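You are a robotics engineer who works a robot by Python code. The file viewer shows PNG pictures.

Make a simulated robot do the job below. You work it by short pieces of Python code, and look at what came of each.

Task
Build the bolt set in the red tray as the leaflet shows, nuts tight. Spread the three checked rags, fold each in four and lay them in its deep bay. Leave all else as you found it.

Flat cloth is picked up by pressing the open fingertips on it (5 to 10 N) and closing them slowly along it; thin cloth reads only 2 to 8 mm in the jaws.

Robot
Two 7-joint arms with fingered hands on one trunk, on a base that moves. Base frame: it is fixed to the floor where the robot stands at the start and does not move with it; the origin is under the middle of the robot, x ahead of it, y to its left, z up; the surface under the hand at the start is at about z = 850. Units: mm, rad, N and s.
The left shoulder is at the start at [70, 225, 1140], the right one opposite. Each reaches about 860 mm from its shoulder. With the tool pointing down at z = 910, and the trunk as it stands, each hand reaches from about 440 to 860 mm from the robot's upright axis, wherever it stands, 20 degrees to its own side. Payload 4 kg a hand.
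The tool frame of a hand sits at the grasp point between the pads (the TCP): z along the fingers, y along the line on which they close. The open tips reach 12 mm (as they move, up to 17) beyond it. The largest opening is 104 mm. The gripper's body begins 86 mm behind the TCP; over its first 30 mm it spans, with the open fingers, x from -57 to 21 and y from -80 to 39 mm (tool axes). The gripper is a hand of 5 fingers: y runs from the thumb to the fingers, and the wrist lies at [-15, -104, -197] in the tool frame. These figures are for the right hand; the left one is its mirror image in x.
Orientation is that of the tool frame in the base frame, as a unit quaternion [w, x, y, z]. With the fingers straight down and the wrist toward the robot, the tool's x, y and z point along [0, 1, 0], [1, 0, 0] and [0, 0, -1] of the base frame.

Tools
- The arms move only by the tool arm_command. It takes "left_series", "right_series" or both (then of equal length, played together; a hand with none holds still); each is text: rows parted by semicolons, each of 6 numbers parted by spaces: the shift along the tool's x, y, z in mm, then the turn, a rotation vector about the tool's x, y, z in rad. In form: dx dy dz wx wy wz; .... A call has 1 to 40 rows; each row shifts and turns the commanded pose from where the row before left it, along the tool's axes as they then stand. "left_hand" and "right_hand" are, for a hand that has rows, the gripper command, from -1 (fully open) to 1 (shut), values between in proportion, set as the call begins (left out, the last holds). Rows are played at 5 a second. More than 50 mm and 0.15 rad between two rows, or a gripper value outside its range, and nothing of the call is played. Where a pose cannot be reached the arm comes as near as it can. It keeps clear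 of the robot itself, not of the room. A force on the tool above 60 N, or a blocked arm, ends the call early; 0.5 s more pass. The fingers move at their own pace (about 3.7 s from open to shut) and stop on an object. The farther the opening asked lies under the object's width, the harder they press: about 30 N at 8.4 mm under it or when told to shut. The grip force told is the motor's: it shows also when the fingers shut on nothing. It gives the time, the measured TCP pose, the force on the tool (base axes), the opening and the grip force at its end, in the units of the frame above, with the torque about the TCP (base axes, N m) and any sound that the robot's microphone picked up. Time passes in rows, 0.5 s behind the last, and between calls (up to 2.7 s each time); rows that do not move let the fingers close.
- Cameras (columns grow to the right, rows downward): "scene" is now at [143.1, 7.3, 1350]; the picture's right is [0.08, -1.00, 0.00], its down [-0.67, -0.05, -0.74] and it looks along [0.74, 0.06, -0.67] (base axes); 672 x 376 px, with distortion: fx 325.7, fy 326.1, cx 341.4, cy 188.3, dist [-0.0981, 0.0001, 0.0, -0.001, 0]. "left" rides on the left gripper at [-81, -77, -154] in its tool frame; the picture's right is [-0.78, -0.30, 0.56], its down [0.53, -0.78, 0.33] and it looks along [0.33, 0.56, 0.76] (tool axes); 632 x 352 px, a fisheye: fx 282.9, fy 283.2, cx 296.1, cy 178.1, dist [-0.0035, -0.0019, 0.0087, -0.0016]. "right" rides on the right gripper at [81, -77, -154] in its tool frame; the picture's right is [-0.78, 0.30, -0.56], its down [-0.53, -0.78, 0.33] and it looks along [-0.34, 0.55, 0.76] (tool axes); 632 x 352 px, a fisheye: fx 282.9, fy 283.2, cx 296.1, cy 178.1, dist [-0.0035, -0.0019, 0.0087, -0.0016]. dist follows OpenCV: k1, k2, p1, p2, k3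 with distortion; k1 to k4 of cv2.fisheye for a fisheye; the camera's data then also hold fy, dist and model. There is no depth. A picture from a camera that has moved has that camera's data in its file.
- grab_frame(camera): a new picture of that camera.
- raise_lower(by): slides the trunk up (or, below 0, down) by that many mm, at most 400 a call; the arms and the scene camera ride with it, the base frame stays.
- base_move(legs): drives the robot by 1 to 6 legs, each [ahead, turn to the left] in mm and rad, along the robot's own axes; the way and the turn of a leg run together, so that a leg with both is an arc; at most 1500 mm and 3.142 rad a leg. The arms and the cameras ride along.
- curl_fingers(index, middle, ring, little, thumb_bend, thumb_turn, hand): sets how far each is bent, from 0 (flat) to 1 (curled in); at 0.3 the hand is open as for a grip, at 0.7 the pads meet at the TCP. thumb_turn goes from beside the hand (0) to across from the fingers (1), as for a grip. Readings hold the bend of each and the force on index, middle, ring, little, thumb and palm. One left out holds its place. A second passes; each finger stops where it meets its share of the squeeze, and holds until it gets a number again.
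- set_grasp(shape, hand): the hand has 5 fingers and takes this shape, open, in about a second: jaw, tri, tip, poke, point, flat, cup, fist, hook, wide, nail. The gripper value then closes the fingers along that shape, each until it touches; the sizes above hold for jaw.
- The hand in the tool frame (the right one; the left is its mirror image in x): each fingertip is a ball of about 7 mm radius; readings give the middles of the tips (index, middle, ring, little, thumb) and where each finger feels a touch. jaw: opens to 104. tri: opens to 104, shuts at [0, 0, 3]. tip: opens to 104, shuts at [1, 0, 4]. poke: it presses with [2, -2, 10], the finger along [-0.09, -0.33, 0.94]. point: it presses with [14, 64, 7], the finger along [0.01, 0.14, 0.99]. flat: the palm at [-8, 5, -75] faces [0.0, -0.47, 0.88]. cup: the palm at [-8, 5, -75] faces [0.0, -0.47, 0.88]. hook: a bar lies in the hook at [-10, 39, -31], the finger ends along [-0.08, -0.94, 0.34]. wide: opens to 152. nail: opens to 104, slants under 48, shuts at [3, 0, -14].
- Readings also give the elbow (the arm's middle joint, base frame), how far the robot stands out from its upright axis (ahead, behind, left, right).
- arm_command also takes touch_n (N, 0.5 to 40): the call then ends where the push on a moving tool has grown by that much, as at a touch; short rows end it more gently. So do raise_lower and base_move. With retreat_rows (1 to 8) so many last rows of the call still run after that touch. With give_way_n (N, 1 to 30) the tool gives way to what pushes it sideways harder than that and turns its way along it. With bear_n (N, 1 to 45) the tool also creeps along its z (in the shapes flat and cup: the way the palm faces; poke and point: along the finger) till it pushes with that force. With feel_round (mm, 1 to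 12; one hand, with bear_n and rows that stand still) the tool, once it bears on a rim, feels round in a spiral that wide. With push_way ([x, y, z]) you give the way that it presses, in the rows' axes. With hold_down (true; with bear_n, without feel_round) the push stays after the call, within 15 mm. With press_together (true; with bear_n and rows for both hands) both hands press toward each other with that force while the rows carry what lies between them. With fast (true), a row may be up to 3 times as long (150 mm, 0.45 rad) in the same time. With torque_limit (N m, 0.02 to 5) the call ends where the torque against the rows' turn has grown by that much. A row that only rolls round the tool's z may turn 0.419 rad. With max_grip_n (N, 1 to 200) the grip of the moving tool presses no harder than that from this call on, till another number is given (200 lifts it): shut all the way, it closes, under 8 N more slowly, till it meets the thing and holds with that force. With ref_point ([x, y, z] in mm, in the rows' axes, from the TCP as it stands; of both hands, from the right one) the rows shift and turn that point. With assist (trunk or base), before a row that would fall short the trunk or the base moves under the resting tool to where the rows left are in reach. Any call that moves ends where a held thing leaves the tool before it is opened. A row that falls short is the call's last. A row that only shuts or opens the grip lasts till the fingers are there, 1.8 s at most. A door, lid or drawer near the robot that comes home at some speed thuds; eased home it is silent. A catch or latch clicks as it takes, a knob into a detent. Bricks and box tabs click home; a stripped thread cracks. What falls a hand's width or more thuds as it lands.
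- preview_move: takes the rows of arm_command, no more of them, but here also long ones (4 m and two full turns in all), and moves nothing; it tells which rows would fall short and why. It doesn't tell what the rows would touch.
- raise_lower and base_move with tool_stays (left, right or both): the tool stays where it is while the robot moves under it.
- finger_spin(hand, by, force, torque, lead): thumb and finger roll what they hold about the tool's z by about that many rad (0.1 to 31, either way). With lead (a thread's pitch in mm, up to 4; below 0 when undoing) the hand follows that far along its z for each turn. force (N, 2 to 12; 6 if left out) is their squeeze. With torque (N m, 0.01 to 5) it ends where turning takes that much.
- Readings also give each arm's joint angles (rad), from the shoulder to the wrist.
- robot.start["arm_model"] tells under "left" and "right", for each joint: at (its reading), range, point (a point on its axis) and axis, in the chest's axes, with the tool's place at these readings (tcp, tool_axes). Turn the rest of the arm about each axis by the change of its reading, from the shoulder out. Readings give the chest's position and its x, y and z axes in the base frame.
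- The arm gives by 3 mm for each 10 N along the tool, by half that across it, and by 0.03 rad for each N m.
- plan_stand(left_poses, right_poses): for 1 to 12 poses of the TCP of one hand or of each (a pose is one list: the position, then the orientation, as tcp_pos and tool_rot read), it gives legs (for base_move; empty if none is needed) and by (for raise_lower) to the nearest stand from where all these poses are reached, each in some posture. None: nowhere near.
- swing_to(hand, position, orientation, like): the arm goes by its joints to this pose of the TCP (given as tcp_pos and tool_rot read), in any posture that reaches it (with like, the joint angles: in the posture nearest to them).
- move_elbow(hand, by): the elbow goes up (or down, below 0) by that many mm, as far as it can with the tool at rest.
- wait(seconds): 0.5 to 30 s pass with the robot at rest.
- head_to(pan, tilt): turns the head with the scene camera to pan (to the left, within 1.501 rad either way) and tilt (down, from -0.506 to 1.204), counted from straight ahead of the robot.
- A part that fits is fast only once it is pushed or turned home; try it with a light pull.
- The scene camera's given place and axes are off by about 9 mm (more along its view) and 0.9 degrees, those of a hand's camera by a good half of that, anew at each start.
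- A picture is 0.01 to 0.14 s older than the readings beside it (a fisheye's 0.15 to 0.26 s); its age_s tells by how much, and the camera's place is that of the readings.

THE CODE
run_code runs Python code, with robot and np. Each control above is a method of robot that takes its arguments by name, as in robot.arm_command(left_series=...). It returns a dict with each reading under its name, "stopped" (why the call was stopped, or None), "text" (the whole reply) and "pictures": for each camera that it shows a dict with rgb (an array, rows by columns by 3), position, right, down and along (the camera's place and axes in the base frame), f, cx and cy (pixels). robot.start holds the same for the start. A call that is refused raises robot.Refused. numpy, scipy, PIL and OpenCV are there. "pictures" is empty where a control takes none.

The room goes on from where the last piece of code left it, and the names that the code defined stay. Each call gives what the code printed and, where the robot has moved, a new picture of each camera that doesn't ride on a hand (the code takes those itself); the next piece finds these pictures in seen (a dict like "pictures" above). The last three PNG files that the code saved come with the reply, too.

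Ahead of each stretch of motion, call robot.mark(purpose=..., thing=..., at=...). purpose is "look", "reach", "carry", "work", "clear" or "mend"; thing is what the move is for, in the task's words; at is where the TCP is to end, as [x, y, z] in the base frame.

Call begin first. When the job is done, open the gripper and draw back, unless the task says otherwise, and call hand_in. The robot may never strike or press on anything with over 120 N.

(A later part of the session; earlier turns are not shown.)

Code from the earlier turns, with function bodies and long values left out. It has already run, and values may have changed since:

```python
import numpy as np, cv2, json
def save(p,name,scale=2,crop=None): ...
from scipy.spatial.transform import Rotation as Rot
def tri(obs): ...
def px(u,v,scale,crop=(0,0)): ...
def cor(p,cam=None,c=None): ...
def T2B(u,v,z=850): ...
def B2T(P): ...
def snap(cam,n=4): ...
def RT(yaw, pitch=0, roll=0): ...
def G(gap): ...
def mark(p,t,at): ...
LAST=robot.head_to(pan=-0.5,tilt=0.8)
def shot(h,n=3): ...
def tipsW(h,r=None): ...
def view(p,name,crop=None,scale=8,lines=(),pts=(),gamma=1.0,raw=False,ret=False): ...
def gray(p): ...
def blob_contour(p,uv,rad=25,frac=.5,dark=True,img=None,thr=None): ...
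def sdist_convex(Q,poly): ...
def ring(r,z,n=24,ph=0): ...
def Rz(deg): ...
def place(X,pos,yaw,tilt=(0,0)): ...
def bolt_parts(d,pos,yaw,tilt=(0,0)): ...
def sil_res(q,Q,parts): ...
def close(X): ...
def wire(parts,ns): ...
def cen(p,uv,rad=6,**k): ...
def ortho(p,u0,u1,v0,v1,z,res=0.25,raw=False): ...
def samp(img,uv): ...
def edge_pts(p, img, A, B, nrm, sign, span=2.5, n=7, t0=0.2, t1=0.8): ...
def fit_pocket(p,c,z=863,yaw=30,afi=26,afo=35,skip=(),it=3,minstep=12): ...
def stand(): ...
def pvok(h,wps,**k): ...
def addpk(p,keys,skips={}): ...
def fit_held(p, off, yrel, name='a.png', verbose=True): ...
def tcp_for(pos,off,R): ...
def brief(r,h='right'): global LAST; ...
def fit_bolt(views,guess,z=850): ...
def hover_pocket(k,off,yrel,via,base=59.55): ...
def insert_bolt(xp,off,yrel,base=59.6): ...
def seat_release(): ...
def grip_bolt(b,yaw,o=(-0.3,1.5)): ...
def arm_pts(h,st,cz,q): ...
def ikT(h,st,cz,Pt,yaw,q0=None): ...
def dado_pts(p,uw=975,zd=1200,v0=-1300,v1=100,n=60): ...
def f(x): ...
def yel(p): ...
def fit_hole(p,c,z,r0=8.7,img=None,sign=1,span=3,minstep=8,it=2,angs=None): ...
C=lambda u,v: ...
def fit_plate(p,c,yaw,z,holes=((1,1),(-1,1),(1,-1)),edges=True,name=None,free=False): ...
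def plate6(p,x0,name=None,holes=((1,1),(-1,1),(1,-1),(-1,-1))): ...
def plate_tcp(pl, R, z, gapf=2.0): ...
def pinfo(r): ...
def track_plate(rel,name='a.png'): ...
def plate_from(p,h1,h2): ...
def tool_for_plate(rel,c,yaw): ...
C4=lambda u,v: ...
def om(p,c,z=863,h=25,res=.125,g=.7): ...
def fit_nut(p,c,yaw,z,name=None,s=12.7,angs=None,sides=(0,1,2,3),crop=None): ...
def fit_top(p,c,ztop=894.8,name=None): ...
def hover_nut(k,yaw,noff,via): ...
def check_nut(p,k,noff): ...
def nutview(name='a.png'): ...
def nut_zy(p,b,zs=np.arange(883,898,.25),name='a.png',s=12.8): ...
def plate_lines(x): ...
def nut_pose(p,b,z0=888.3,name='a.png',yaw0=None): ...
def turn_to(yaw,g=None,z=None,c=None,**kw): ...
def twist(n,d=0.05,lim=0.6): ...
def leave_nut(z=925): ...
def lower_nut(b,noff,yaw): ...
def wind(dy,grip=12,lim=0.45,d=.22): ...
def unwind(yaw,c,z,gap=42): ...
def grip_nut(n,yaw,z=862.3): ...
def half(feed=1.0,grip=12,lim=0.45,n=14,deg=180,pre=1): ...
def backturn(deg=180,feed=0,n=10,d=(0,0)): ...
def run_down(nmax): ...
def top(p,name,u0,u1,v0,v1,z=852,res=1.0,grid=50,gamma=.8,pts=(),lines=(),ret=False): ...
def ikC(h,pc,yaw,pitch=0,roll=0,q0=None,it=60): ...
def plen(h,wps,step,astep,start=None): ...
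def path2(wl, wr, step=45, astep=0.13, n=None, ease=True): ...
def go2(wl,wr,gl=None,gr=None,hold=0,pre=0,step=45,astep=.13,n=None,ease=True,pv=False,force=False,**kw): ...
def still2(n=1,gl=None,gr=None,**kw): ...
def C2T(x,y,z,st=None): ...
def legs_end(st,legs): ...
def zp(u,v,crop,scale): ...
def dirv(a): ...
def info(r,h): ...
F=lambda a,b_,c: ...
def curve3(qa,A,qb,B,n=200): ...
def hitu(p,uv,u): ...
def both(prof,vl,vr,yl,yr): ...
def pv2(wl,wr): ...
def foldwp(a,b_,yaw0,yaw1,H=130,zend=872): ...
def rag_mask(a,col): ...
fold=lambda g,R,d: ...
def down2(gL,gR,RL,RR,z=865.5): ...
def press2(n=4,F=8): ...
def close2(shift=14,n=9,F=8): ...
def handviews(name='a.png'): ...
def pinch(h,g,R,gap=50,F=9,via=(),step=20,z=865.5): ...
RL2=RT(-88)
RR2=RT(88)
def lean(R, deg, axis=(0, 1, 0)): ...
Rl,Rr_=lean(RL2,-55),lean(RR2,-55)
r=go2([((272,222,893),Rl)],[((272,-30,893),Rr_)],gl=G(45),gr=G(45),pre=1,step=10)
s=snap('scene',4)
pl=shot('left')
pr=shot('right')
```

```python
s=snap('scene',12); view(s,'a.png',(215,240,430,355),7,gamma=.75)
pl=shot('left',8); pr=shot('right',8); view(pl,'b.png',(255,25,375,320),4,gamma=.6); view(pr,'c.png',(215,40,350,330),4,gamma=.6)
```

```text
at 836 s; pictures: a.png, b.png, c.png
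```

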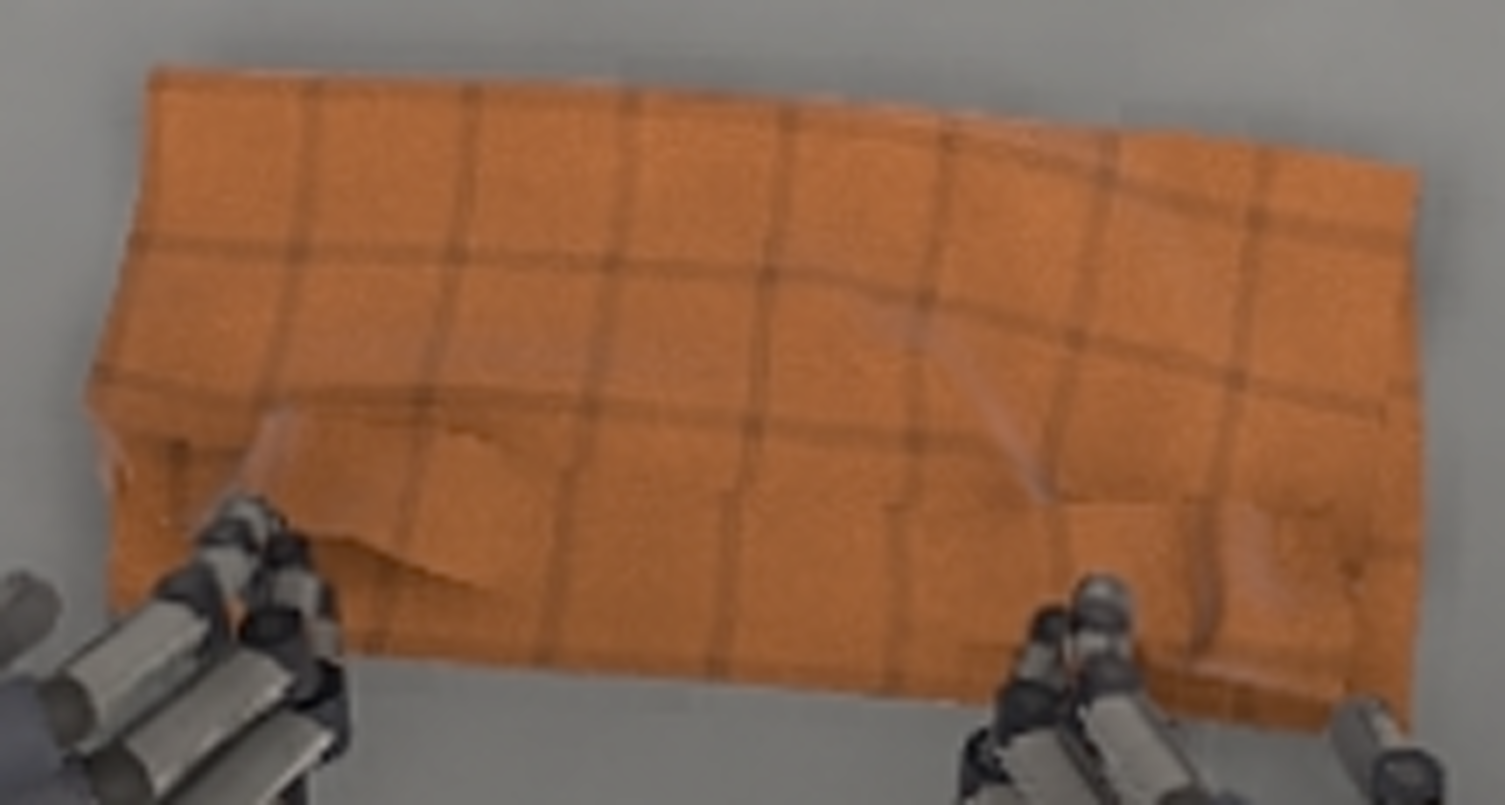

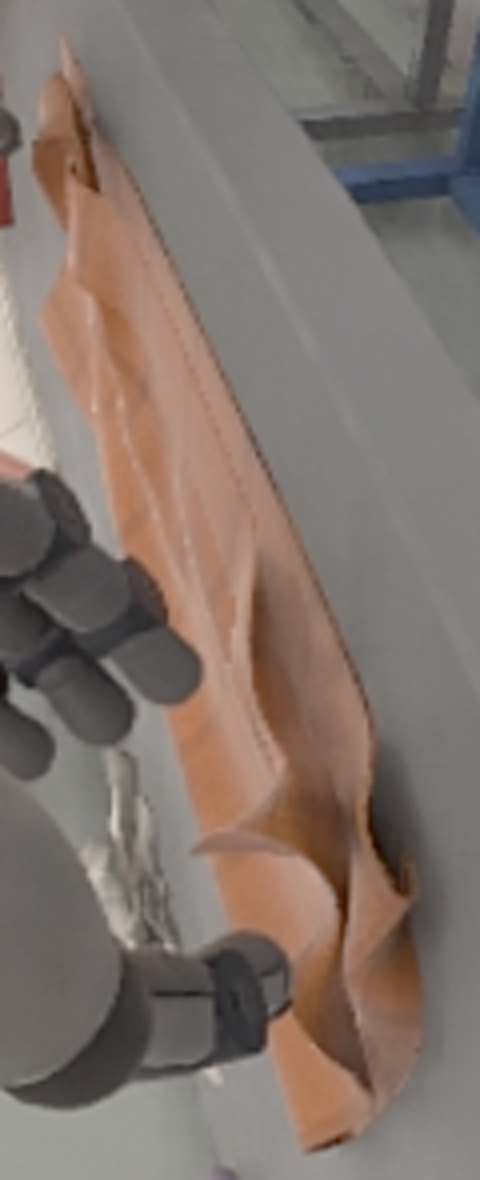

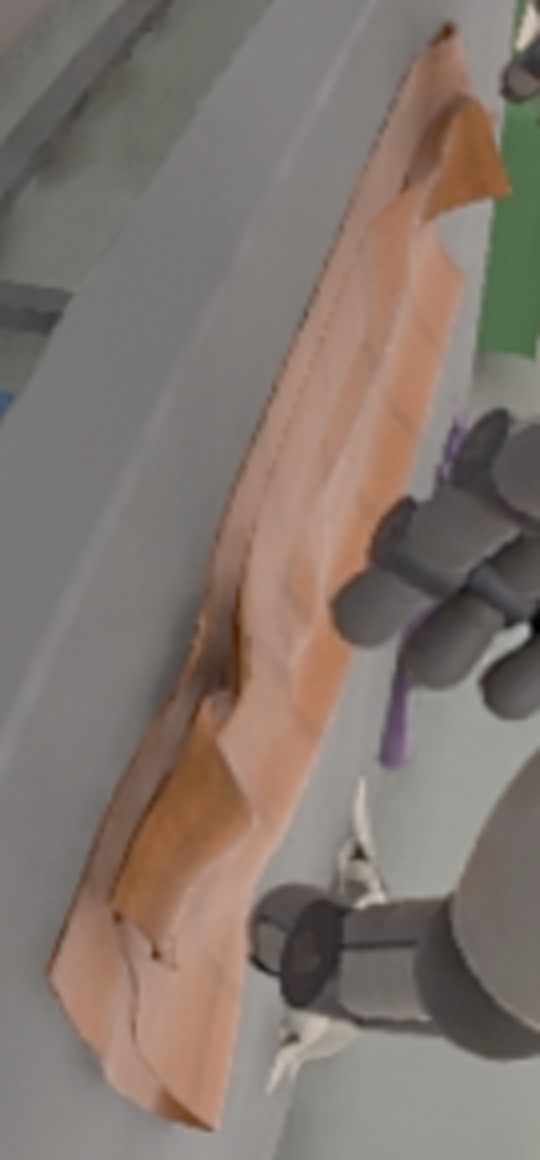

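```python
cs,cl,cr_=cor(s),cor(pl),cor(pr)
F=lambda a,b_,c:[(q,np.array(px(*uv,sc,cp))) for q,uv,sc,cp in ((cs,a,7,(215,240)),(cl,b_,4,(255,25)),(cr_,c,4,(215,40))) if uv]
for nm,o in dict(Lpeak=F((283,410),(190,850),(510,193)),Lfoot=F(None,(285,775),(425,218)),Rtop=F((1222,500),(35,145),(255,820)),Rcorner=F((1355,570),None,(172,965)),Rnear=F((1345,700),None,(113,905)),R2=F((1130,660),None,(205,700))).items():
    X,e=tri(o); print(nm,B2T(X),e)
```

```text
Lpeak [329.27 205.52 884.21] [array([-0.8, -0.3]), array([ 0.5, -1.6]), array([0.2, 0.3])]
Lfoot [335.58 191.81 857.26] [array([-0.3,  0.1]), array([-0.2, -0.1])]
Rtop [315.06 -34.52 871.87] [array([2.1, 8.4]), array([0.4, 9.5]), array([1.8, 4.6])]
Rcorner [317.   -65.01 862.24] [array([-0.,  0.]), array([-0. ,  0.1])]
Rnear [287.42 -63.26 854.71] [array([ 0.2, -0. ]), array([ 0. , -0.4])]
R2 [295.11 -13.09 854.82] [array([ 1.7, -0.8]), array([ 0.3, -4. ])]
at 836 s; pictures: none, as the robot has not moved
```

```python
mark('mend','orange checked rag',(313,-37,868))
gL=np.array([321,211.]); gR=np.array([313,-37.])
go2([((305,212,912),lean(RL2,-20)),((*gL,902),RL2),((*gL,869),RL2)],[((300,-35,908),lean(RR2,-20)),((*gR,898),RR2),((*gR,868),RR2)],gl=G(38),gr=G(38),step=18,hold=1)
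handviews('b.png')
r=still2(6,gl=1,gr=1,max_grip_n=20); info(r,'left'); info(r,'right')
pl,pr=handviews()
```

```text
PV: left hand would fall short: row 4 (row 4: joint 4 at its end (1 is at the shoulder); short by 8.0 mm and 0.122 rad; another posture of the arm reaches the last pose; with assist the robot looks for a place from which the rows are in reach) / right hand would fall short: row 3, 4, 5, 6, 7, 8 (row 3: the arm would meet the robot's body; short by 6.0 mm and 0.122 rad; another posture of the arm reaches the last pose; with assist the robot looks for a place from which the rows are in reach)
Traceback (most recent call last):
  File "code184", line 3, in <module>
    go2([((305,212,912),lean(RL2,-20)),((*gL,902),RL2),((*gL,869),RL2)],[((300,-35,908),lean(RR2,-20)),((*gR,898),RR2),((*gR,868),RR2)],gl=G(38),gr=G(38),step=18,hold=1)
    ~~~^^^^^^^^^^^^^^^^^^^^^^^^^^^^^^^^^^^^^^^^^^^^^^^^^^^^^^^^^^^^^^^^^^^^^^^^^^^^^^^^^^^^^^^^^^^^^^^^^^^^^^^^^^^^^^^^^^^^^^^^^^^^^^^^^^^^^^^^^^^^^^^^^^^^^^^^^^^^^^^^^^
  File "code140", line 27, in go2
    if not ok and not force: raise RuntimeError('not in reach')
                             ^^^^^^^^^^^^^^^^^^^^^^^^^^^^^^^^^^
RuntimeError: not in reach
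at 836 s; pictures: scene
```

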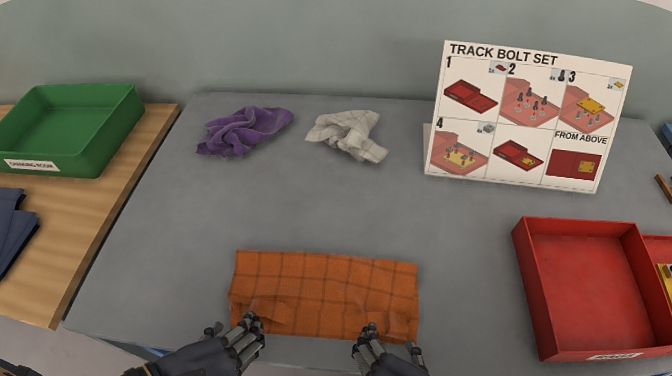

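```python
print(LAST['left_joint angles'],LAST['right_joint angles'],B2T(LAST['left_elbow']),B2T(LAST['right_elbow']))
for uo in (330,345,365):
  for yw in (88,75):
    RLx,RRx=RT(-yw),RT(yw)
    wl=[((uo-10,214,905),lean(RL2,-48)),((uo,212,908),lean(RLx,-15)),((*gL,902),RLx),((*gL,869),RLx)]
    wr=[((uo-10,-30,900),lean(RR2,-48)),((uo,-33,903),lean(RRx,-15)),((*gR,895),RRx),((*gR,868),RRx)]
    print(uo,yw,go2(wl,wr,step=22,pv=True))
```

```text
[0.183, 1.461, -1.613, 2.419, -1.417, -0.654, 0.84] [0.401, 0.846, -1.834, 2.428, -0.86, -1.04, 0.188] [  93.01  568.81 1210.  ] [ 164.08 -441.46 1048.  ]
330 88 True
330 75 True
345 88 True
345 75 True
365 88 True
365 75 True
at 836 s; pictures: scene
```

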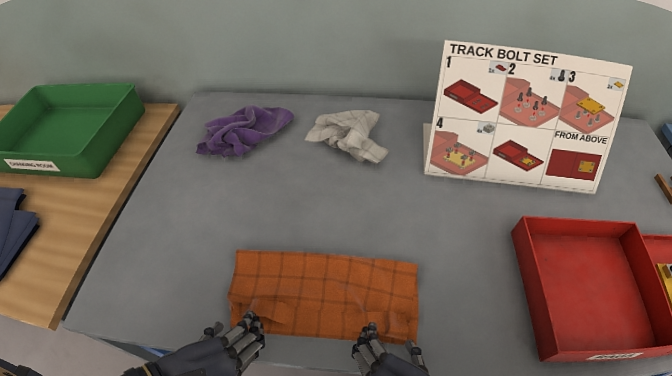

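```python
uo=330; RLx,RRx=RT(-84),RT(84)
wl=[((uo-10,214,906),lean(RL2,-48)),((uo,212,908),lean(RLx,-15)),((*gL,902),RLx),((*gL,869),RLx)]
wr=[((uo-10,-30,900),lean(RR2,-48)),((uo,-33,903),lean(RRx,-15)),((*gR,895),RRx),((*gR,868),RRx)]
go2(wl,wr,gl=G(38),gr=G(38),step=22,hold=1)
pl,pr=handviews('b.png')
```

```text
t 838.9 | l T[321.5 211.  868.3] y-84.4 F[0.  0.7 2. ] gap 37.7 gf 0.1 | r T[312.7 -37.  867.4] y84.0 F[0.4 2.5 1.9] gap 38.9 gf 0.1 left joints allow a turn about the tool's z of: [3.84, -2.094] right joints allow a turn about the tool's z of: [2.443, -4.014]
at 839 s; pictures: scene, b.png
```

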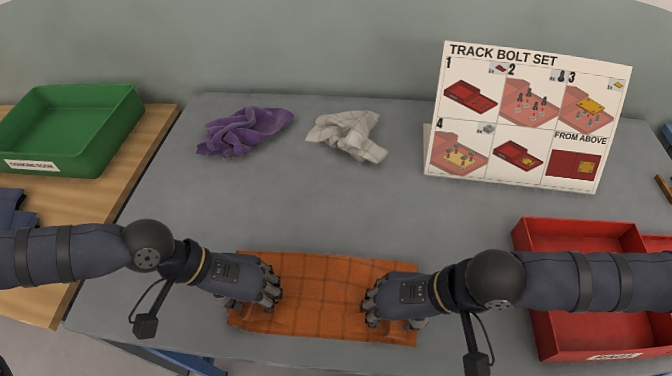

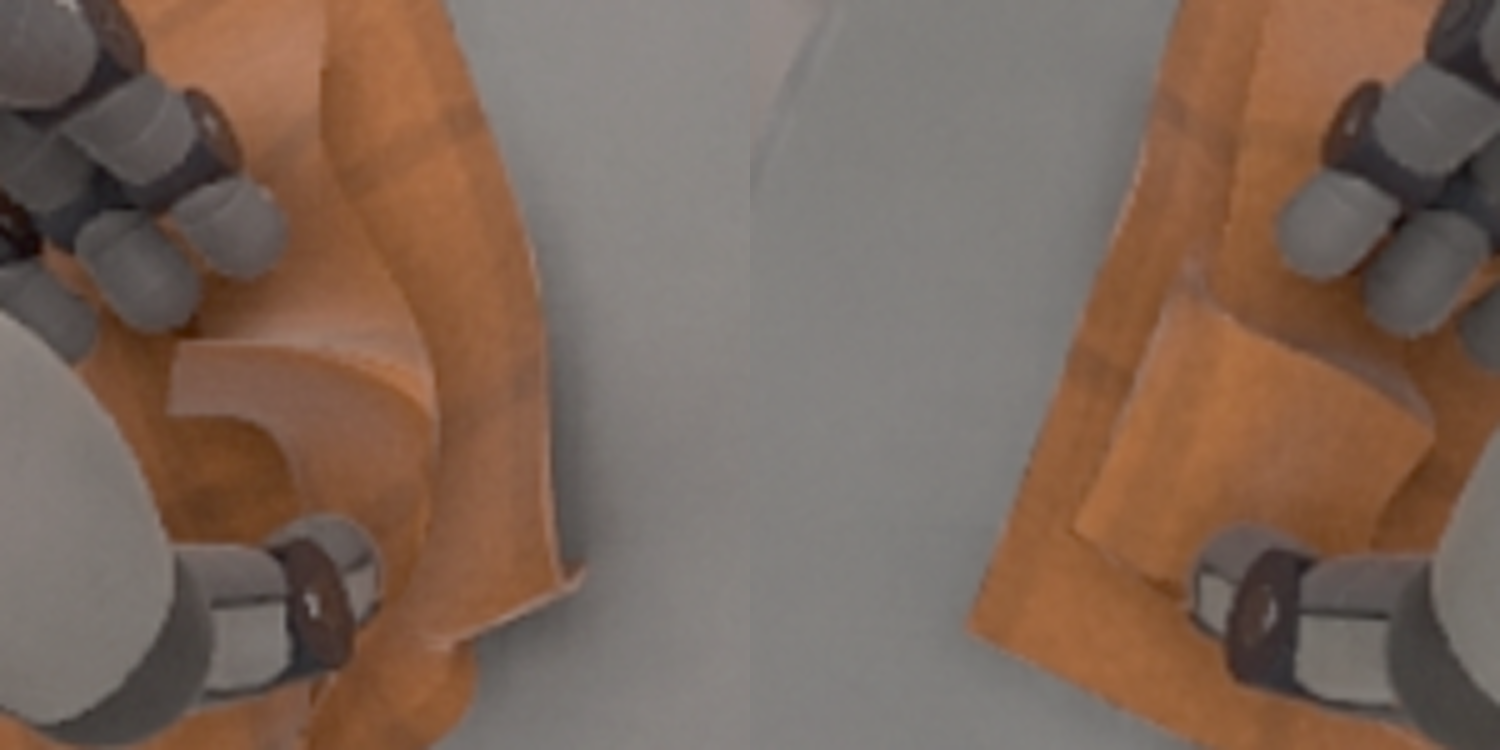

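```python
r=still2(7,gl=1,gr=1,max_grip_n=7); info(r,'left'); info(r,'right')
handviews('b.png')
r=go2([((328,211,895),RLx),((350,211,925),RLx)],[((320,-35,895),RRx),((345,-33,925),RRx)],gl=1,gr=1,pre=1,max_grip_n=20,step=15,hold=1)
pl=shot('left'); pr=shot('right'); save(pl,'a.png',1.6); save(pr,'c.png',1.6)
```

```text
t 842.8 | l T[321.3 211.2 868.7] y-84.3 F[0.  0.4 1.8] gap 0.0 gf 6.6 | r T[312.8 -36.6 868.3] y83.9 F[0.1 2.9 2.3] gap 0.0 gf 7.1 left joints allow a turn about the tool's z of: [3.84, -2.094] right joints allow a turn about the tool's z of: [2.443, -4.014]
   left [[-6.7, 6.2, 5.0], [11.9, 1.8, 3.6], [-0.1, -7.6, 3.8]] [0.0, 0.1, 0.1, 0.0, 0.0, 0.0] [-0.15, 0.49, 1.71]
   right [[6.8, 6.0, 4.8], [-11.2, 2.9, 6.2], [-0.4, -8.5, 3.6]] [0.1, 0.0, 0.0, 0.0, 0.0, 0.1] [0.21, 2.78, 2.21]
t 845.2 | l T[349.9 210.9 925.3] y-83.8 F[-1.4 -0.5  0.2] gap 0.0 gf 20.4 | r T[345.2 -33.2 924.9] y83.9 F[-0.9  1.2 -0.7] gap 0.0 gf 20.1 left joints allow a turn about the tool's z of: [3.665, -0.873] right joints allow a turn about the tool's z of: [1.571, -3.491]
at 845 s; pictures: scene, b.png, a.png, c.png
```

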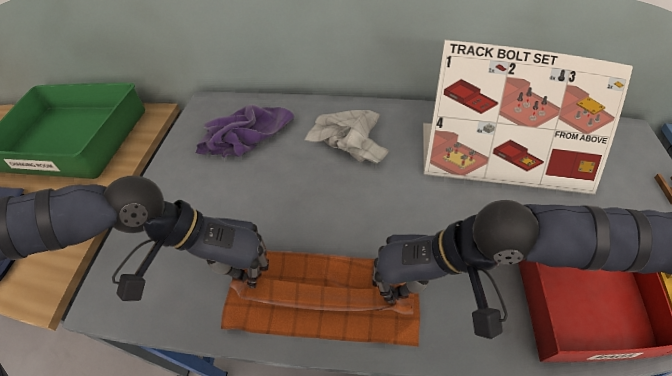

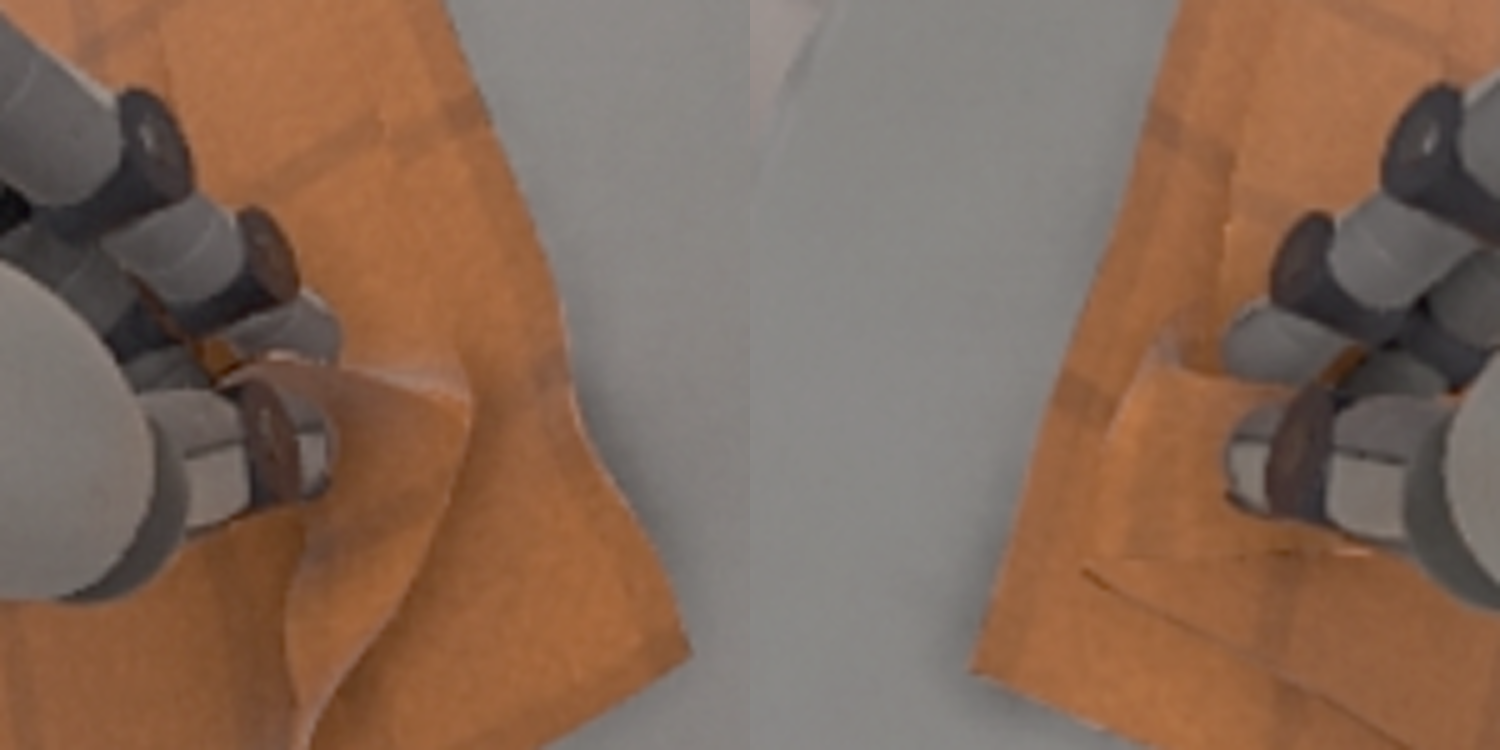

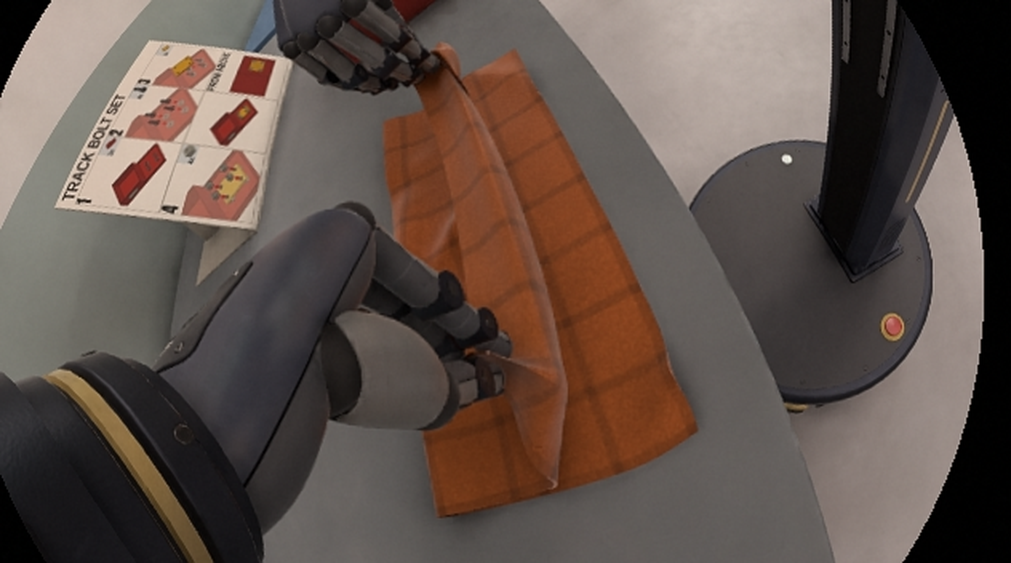

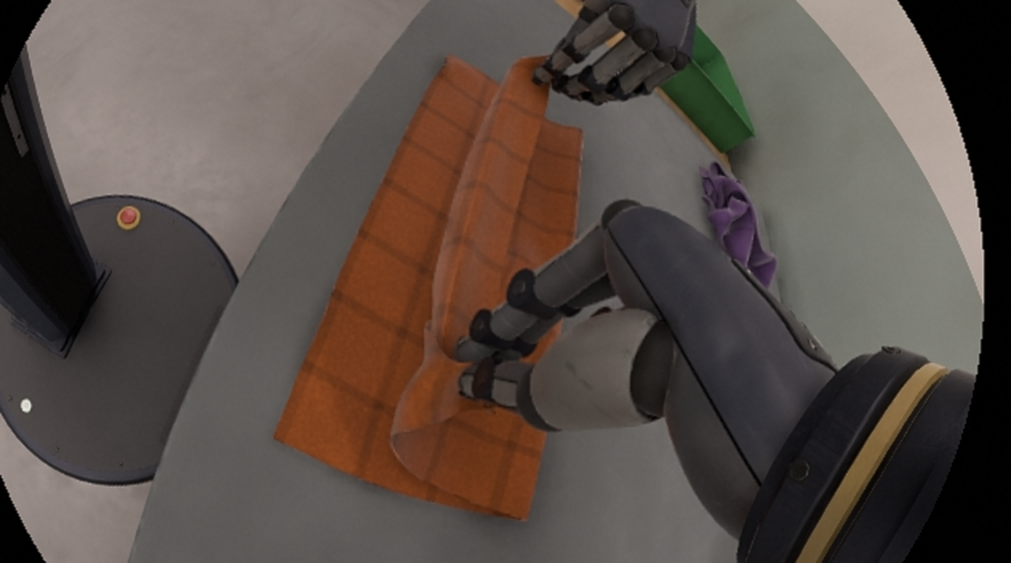

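```python
mark('work','orange checked rag',(430,-35,1005))
prof=[(400,1010),(500,1150),(600,1230),(660,1222),(645,1190),(430,995)]
wl,wr=both(prof,[211,212,212,212],[-33,-35,-35,-35],[-80,-70,-70,-78],[80,70,70,78])
go2(wl,wr,step=32,hold=1)
s=snap('scene',4); top(s,'a.png',230,750,-170,330,z=852,res=.55); pl=shot('left'); pr=shot('right'); save(pl,'b.png',1.6); save(pr,'c.png',1.6)
```

```text
t 850.9 | l T[430.  211.9 994.3] y-77.9 F[0.2 0.3 1.6] gap 0.0 gf 20.2 | r T[430.1 -34.8 994.3] y77.9 F[1.7 2.6 2.1] gap 0.0 gf 20.0 left joints allow a turn about the tool's z of: [2.967, -2.793] right joints allow a turn about the tool's z of: [2.618, -3.142]
at 851 s; pictures: scene, a.png, b.png, c.png
```

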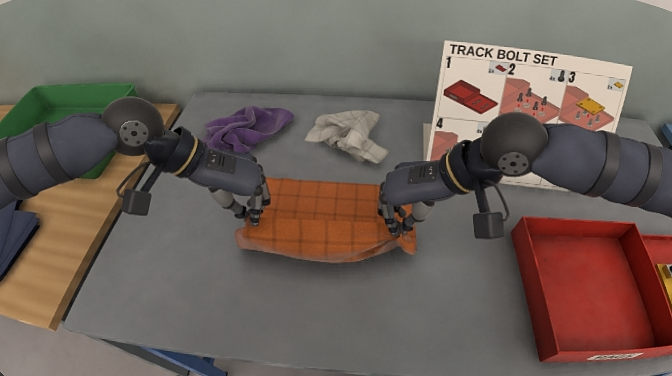

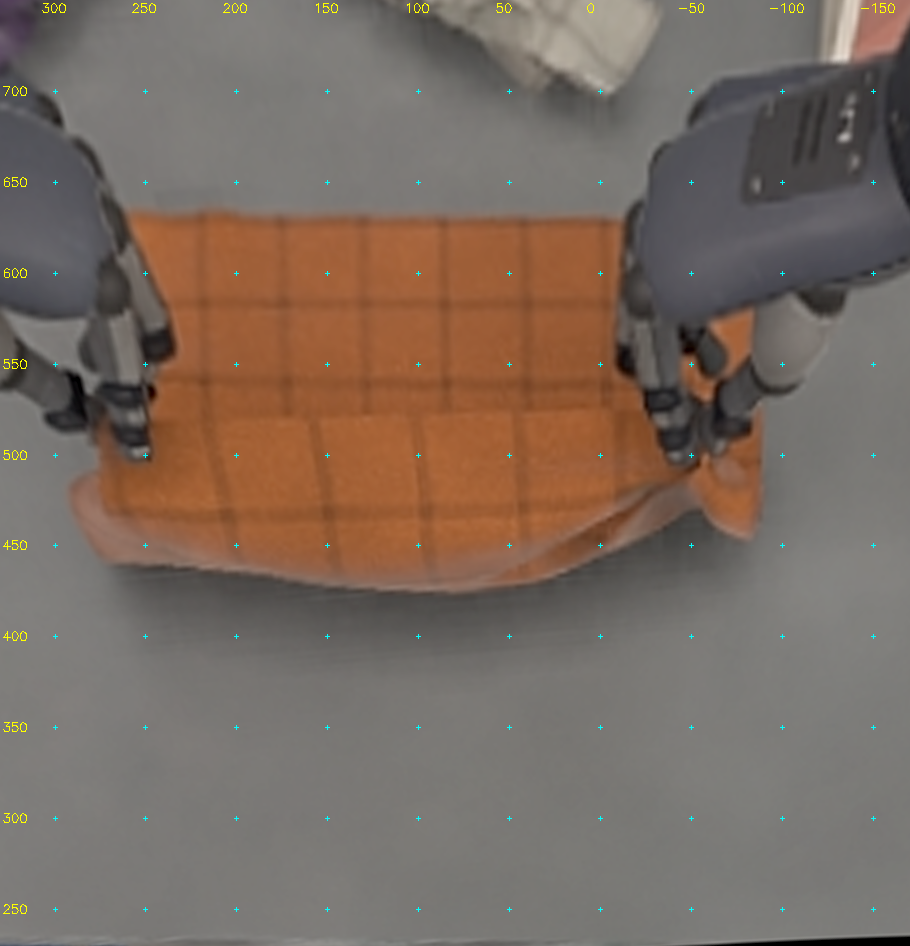

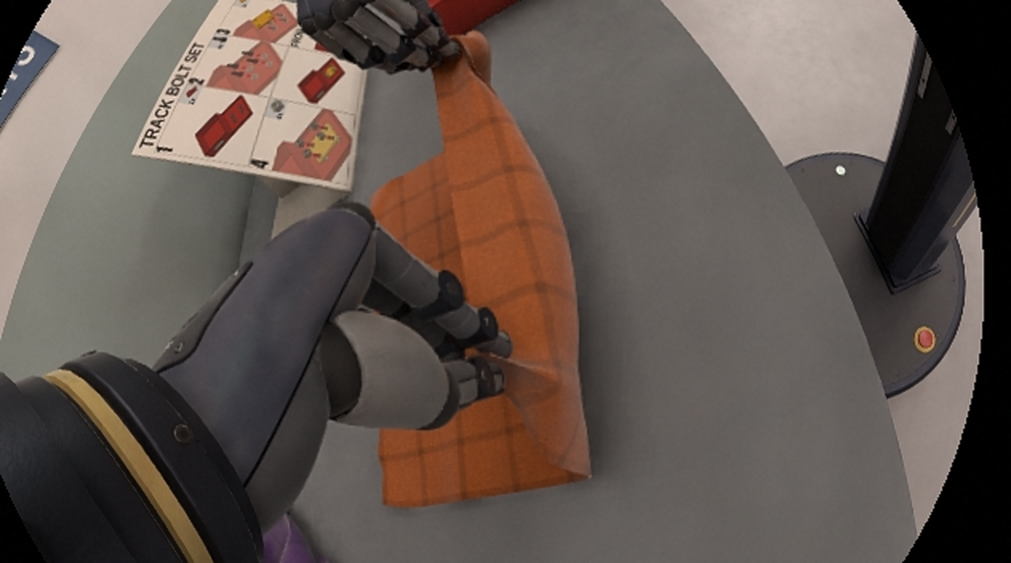

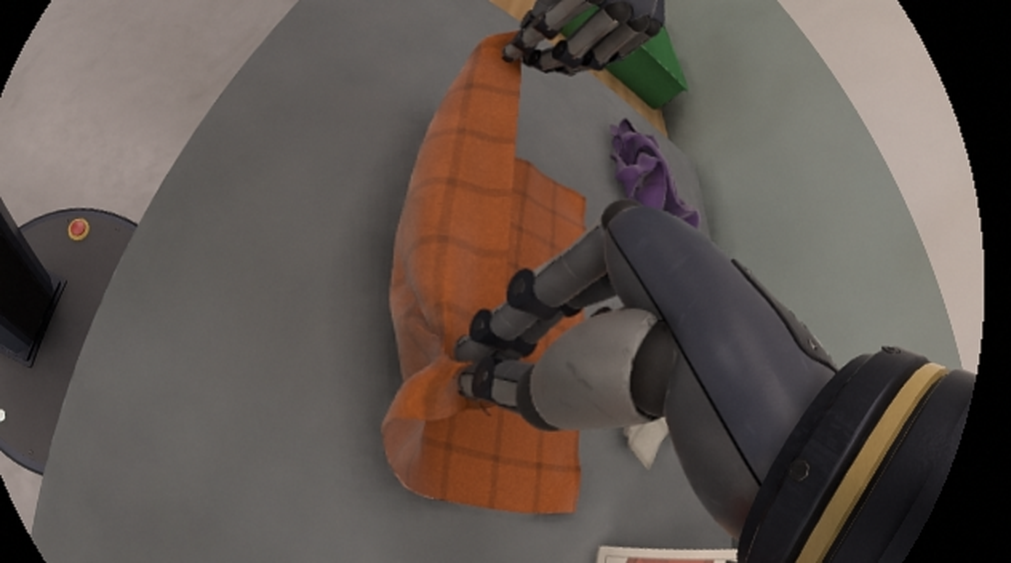

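```python
prof=[(480,985),(550,935),(595,890),(610,872)]
wl,wr=both(prof,[215,218],[-32,-30],[-80,-84],[80,84])
mark('work','orange checked rag',(610,-30,872))
go2(wl,wr,step=22,hold=1)
s=snap('scene',4); top(s,'a.png',380,720,-170,330,z=854,res=.45); pl=shot('left'); pr=shot('right'); save(pl,'b.png',1.6); save(pr,'c.png',1.6)
```

```text
t 853.8 | l T[608.6 217.5 872.1] y-84.3 F[ 0.2 -0.5  1.7] gap 0.0 gf 20.2 | r T[609.6 -29.  872.4] y84.0 F[-0.8  2.   1. ] gap 0.0 gf 20.4 left joints allow a turn about the tool's z of: [0.698, -0.698] right joints allow a turn about the tool's z of: [3.142, -0.698]
at 854 s; pictures: scene, a.png, b.png, c.png
```

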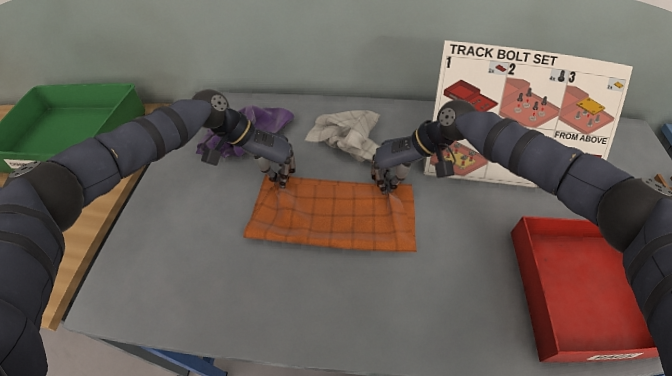

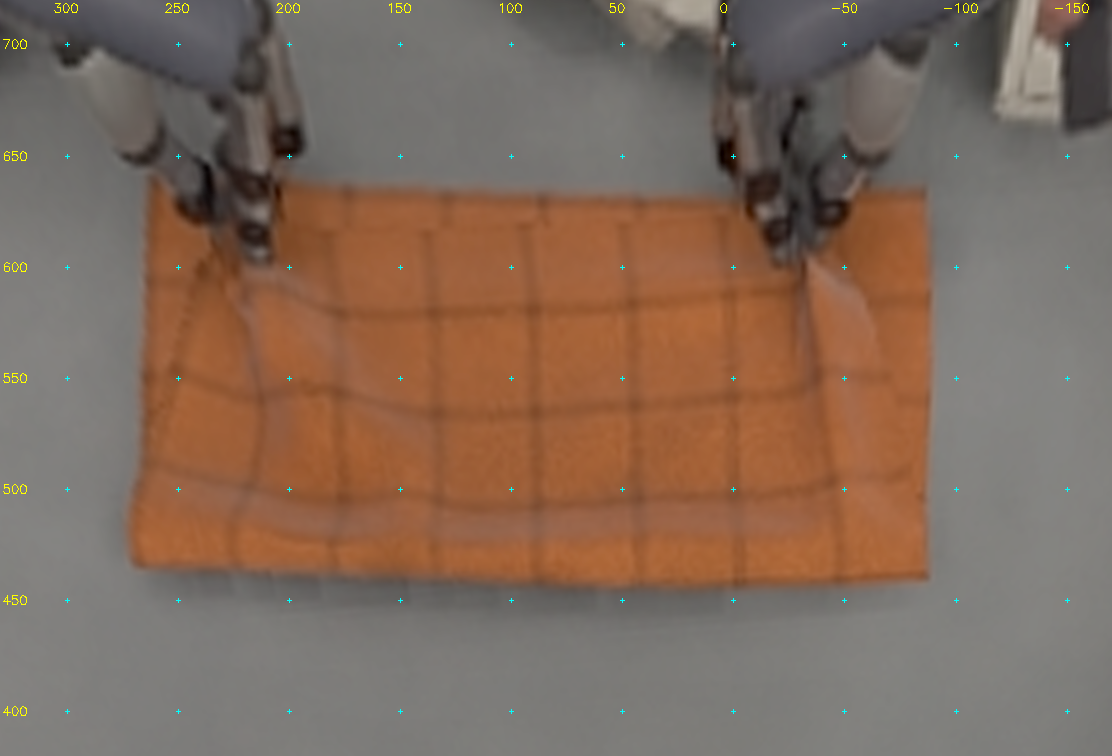

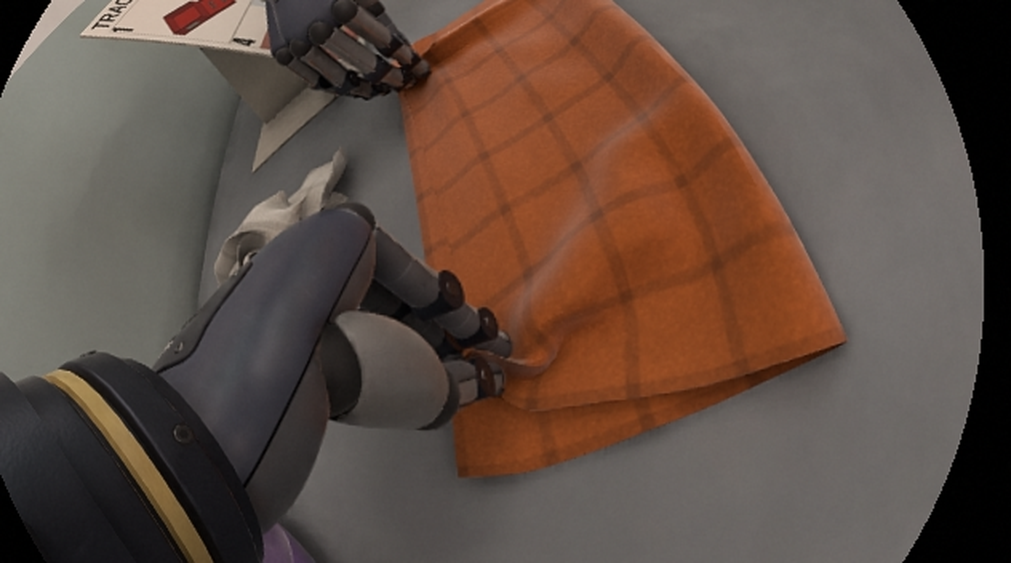

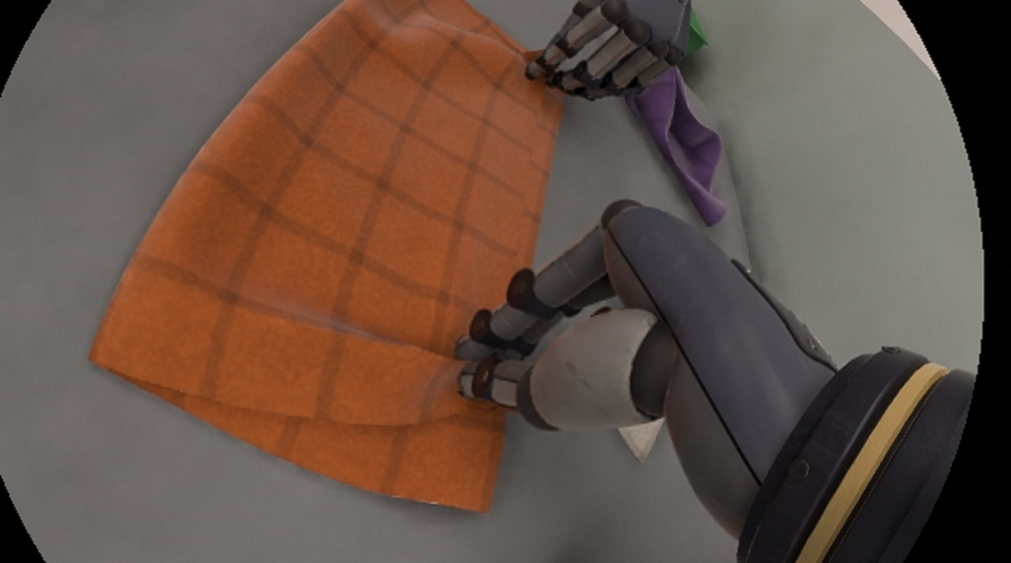

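```python
RLx,RRx=RT(-86,2),RT(86,2)
go2([((618,217,867),RLx)],[((616,-30,867),RRx)],n=2)
mark('clear','orange checked rag',(560,-20,940))
go2([((618,239,866.5),RLx)],[((616,-52,866.5),RRx)],gl=G(44),gr=G(44),n=8,ease=False)
go2([((612,236,895),RLx),((590,200,945),RT(-78))],[((608,-50,895),RRx),((540,-30,945),RT(78))],step=30)
s=snap('scene',4); top(s,'a.png',380,720,-170,330,z=854,res=.45); pl=shot('left'); pr=shot('right'); save(pl,'b.png',1.6); save(pr,'c.png',1.6)
```

```text
t 854.7 | l T[618.  217.5 867.7] y-85.6 F[0.6 0.  1.5] gap 0.0 gf 20.0 | r T[615.6 -30.2 869.5] y85.9 F[-2.7  2.   5.7] gap 0.0 gf 19.2 left joints allow a turn about the tool's z of: [0.524, -0.698] right joints allow a turn about the tool's z of: [0.524, -0.524]
t 856.7 | l T[618.8 239.2 865.8] y-86.1 F[ 0.  -0.2  1.9] gap 44.0 gf 0.0 | r T[616.6 -51.3 864.5] y86.3 F[0.3 3.1 2.1] gap 43.4 gf 0.1 left joints allow a turn about the tool's z of: [0.524, -0.698] right joints allow a turn about the tool's z of: [0.524, -0.524]
t 858.2 | l T[590.7 200.3 945.1] y-78.1 F[0.2 0.4 1.5] gap 44.0 gf 0.1 | r T[539.2 -30.7 944.9] y78.3 F[1.  1.8 1.2] gap 43.4 gf 0.1 left joints allow a turn about the tool's z of: [2.094, -3.665] right joints allow a turn about the tool's z of: [3.142, -2.443]
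at 858 s; pictures: scene, a.png, b.png, c.png
```

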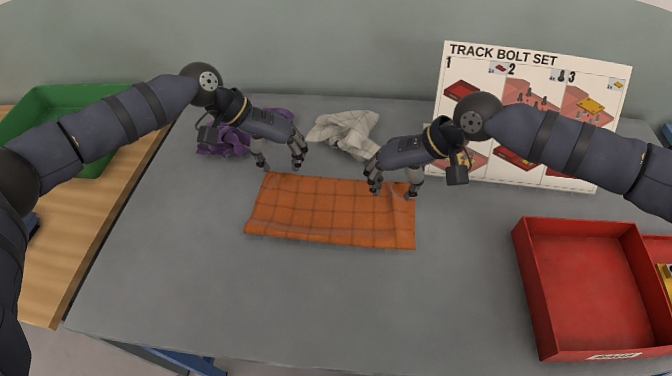

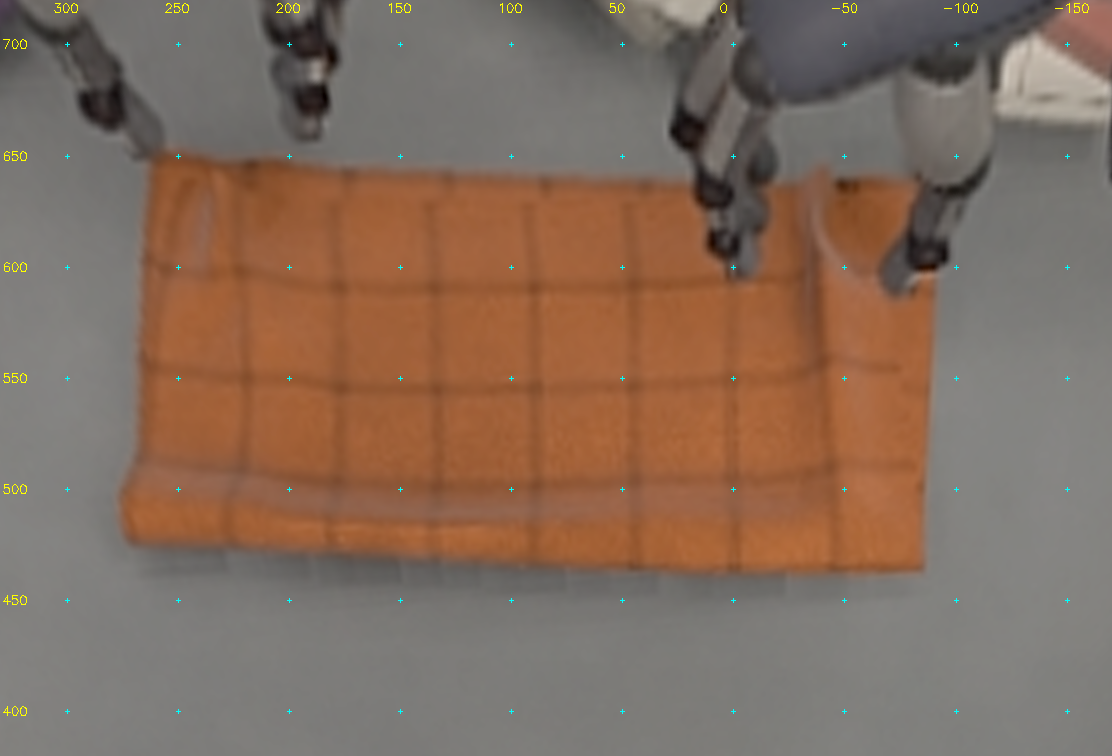

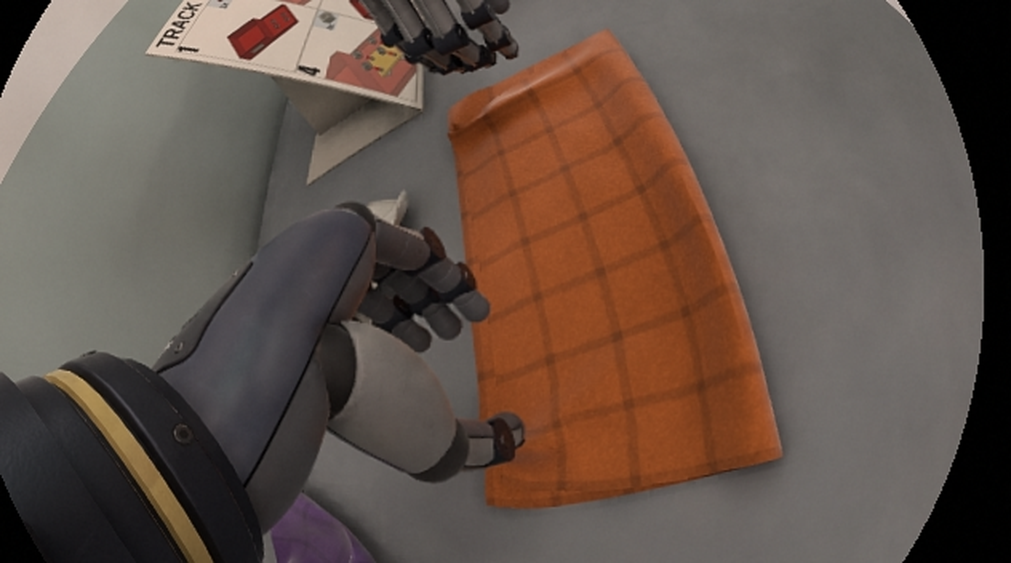

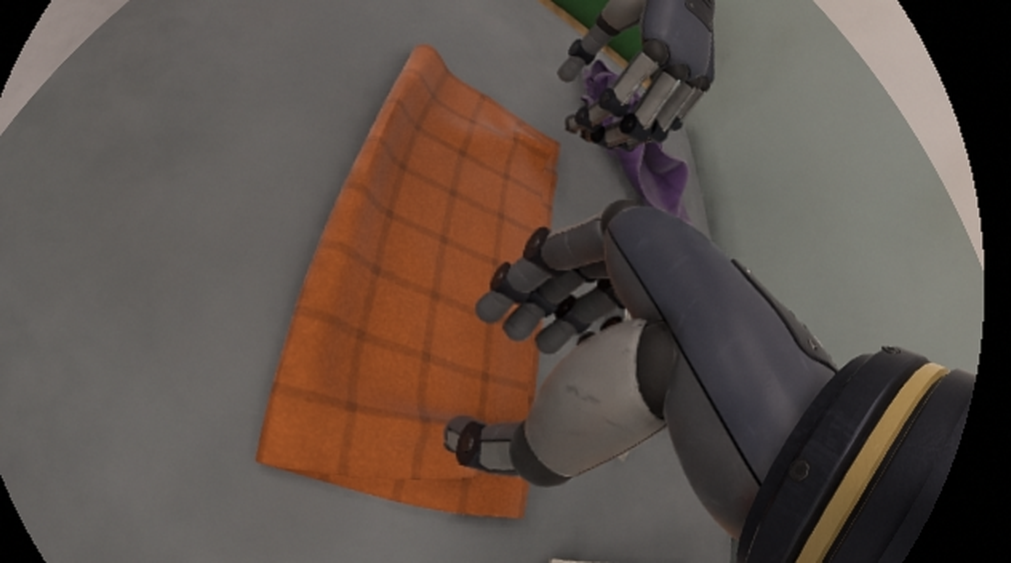

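```python
RLx,RRx=RT(-86,.7),RT(86,.7); gL=np.array([607,88.5]); gR=np.array([494,88.])
wl=[((*gL,915),RLx),((*gL,868),RLx)]; wr=[((gR[0]+5,60,925),RRx),((*gR,868),RRx)]
print(pv2(wl+[((*gL,858),RLx),((*gL,1080),RLx)],wr+[((*gR,858),RRx),((*gR,1080),RRx)]))
mark('reach','orange checked rag',(gR[0],gR[1],865))
go2([((*gL,925),RLx),((*gL,900),RLx),((*gL,868),RLx)],[((gR[0]+3,60,930),RRx),((*gR,900),RRx),((*gR,868),RRx)],gl=G(50),gr=G(50),step=28)
r=press2(5,9); info(r,'left'); info(r,'right')
r=still2(8,gl=1,gr=1,bear_n=9,max_grip_n=7); info(r,'left'); info(r,'right')
pl,pr=handviews('b.png'); s=snap('scene',4); top(s,'a.png',380,720,-170,330,z=854,res=.45); save(pr,'c.png',1.6)
```

```text
every row is in reach
t 860.2 | l T[606.9  88.2 868.2] y-86.0 F[-0.2 -0.1  0.7] gap 49.0 gf 0.0 | r T[495.5  88.6 867.4] y85.8 F[0.1 2.3 2. ] gap 48.6 gf 0.0 left joints allow a turn about the tool's z of: [0.698, -0.524] right joints allow a turn about the tool's z of: [2.967, -1.571]
t 861.7 | l T[607.   87.5 863. ] y-85.9 F[-0.8 -0.3  8.9] gap 49.5 gf 0.1 | r T[494.6  89.2 863.6] y85.8 F[1.4 2.5 7.9] gap 50.2 gf 0.1 left joints allow a turn about the tool's z of: [0.698, -0.524] right joints allow a turn about the tool's z of: [2.443, -1.571]
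   left [[-6.3, 32.5, 3.6], [11.4, 31.5, 3.7], [0.5, -33.9, 3.0]] [0.1, 0.1, 0.1, 0.1, 0.1, 0.1] [-0.6, -0.17, 5.93]
   right [[6.2, 32.0, 3.1], [-11.4, 32.3, 3.8], [-1.2, -32.3, 3.3]] [0.0, 0.0, 0.1, 0.0, 0.0, 0.1] [1.04, 2.58, 5.26]
t 865.6 | l T[606.1  87.5 863.4] y-85.9 F[-1.3 -0.7  9.3] gap 0.0 gf 7.3 | r T[495.3  90.2 864.6] y85.8 F[0.8 2.6 8.4] gap 0.0 gf 7.0 left joints allow a turn about the tool's z of: [0.698, -0.524] right joints allow a turn about the tool's z of: [2.443, -1.571]
   left [[-6.2, 3.8, 3.9], [12.5, 4.1, 3.7], [-0.2, -13.3, 3.8]] [0.1, 0.0, 0.0, 0.0, 0.1, 0.0] [-1.34, -0.89, 8.87]
   right [[7.0, 1.2, 2.8], [-11.2, 2.6, 4.7], [-1.4, -15.3, 3.8]] [0.1, 0.0, 0.0, 0.0, 0.0, 0.1] [1.13, 2.62, 9.13]
at 866 s; pictures: scene, b.png, a.png, c.png
```

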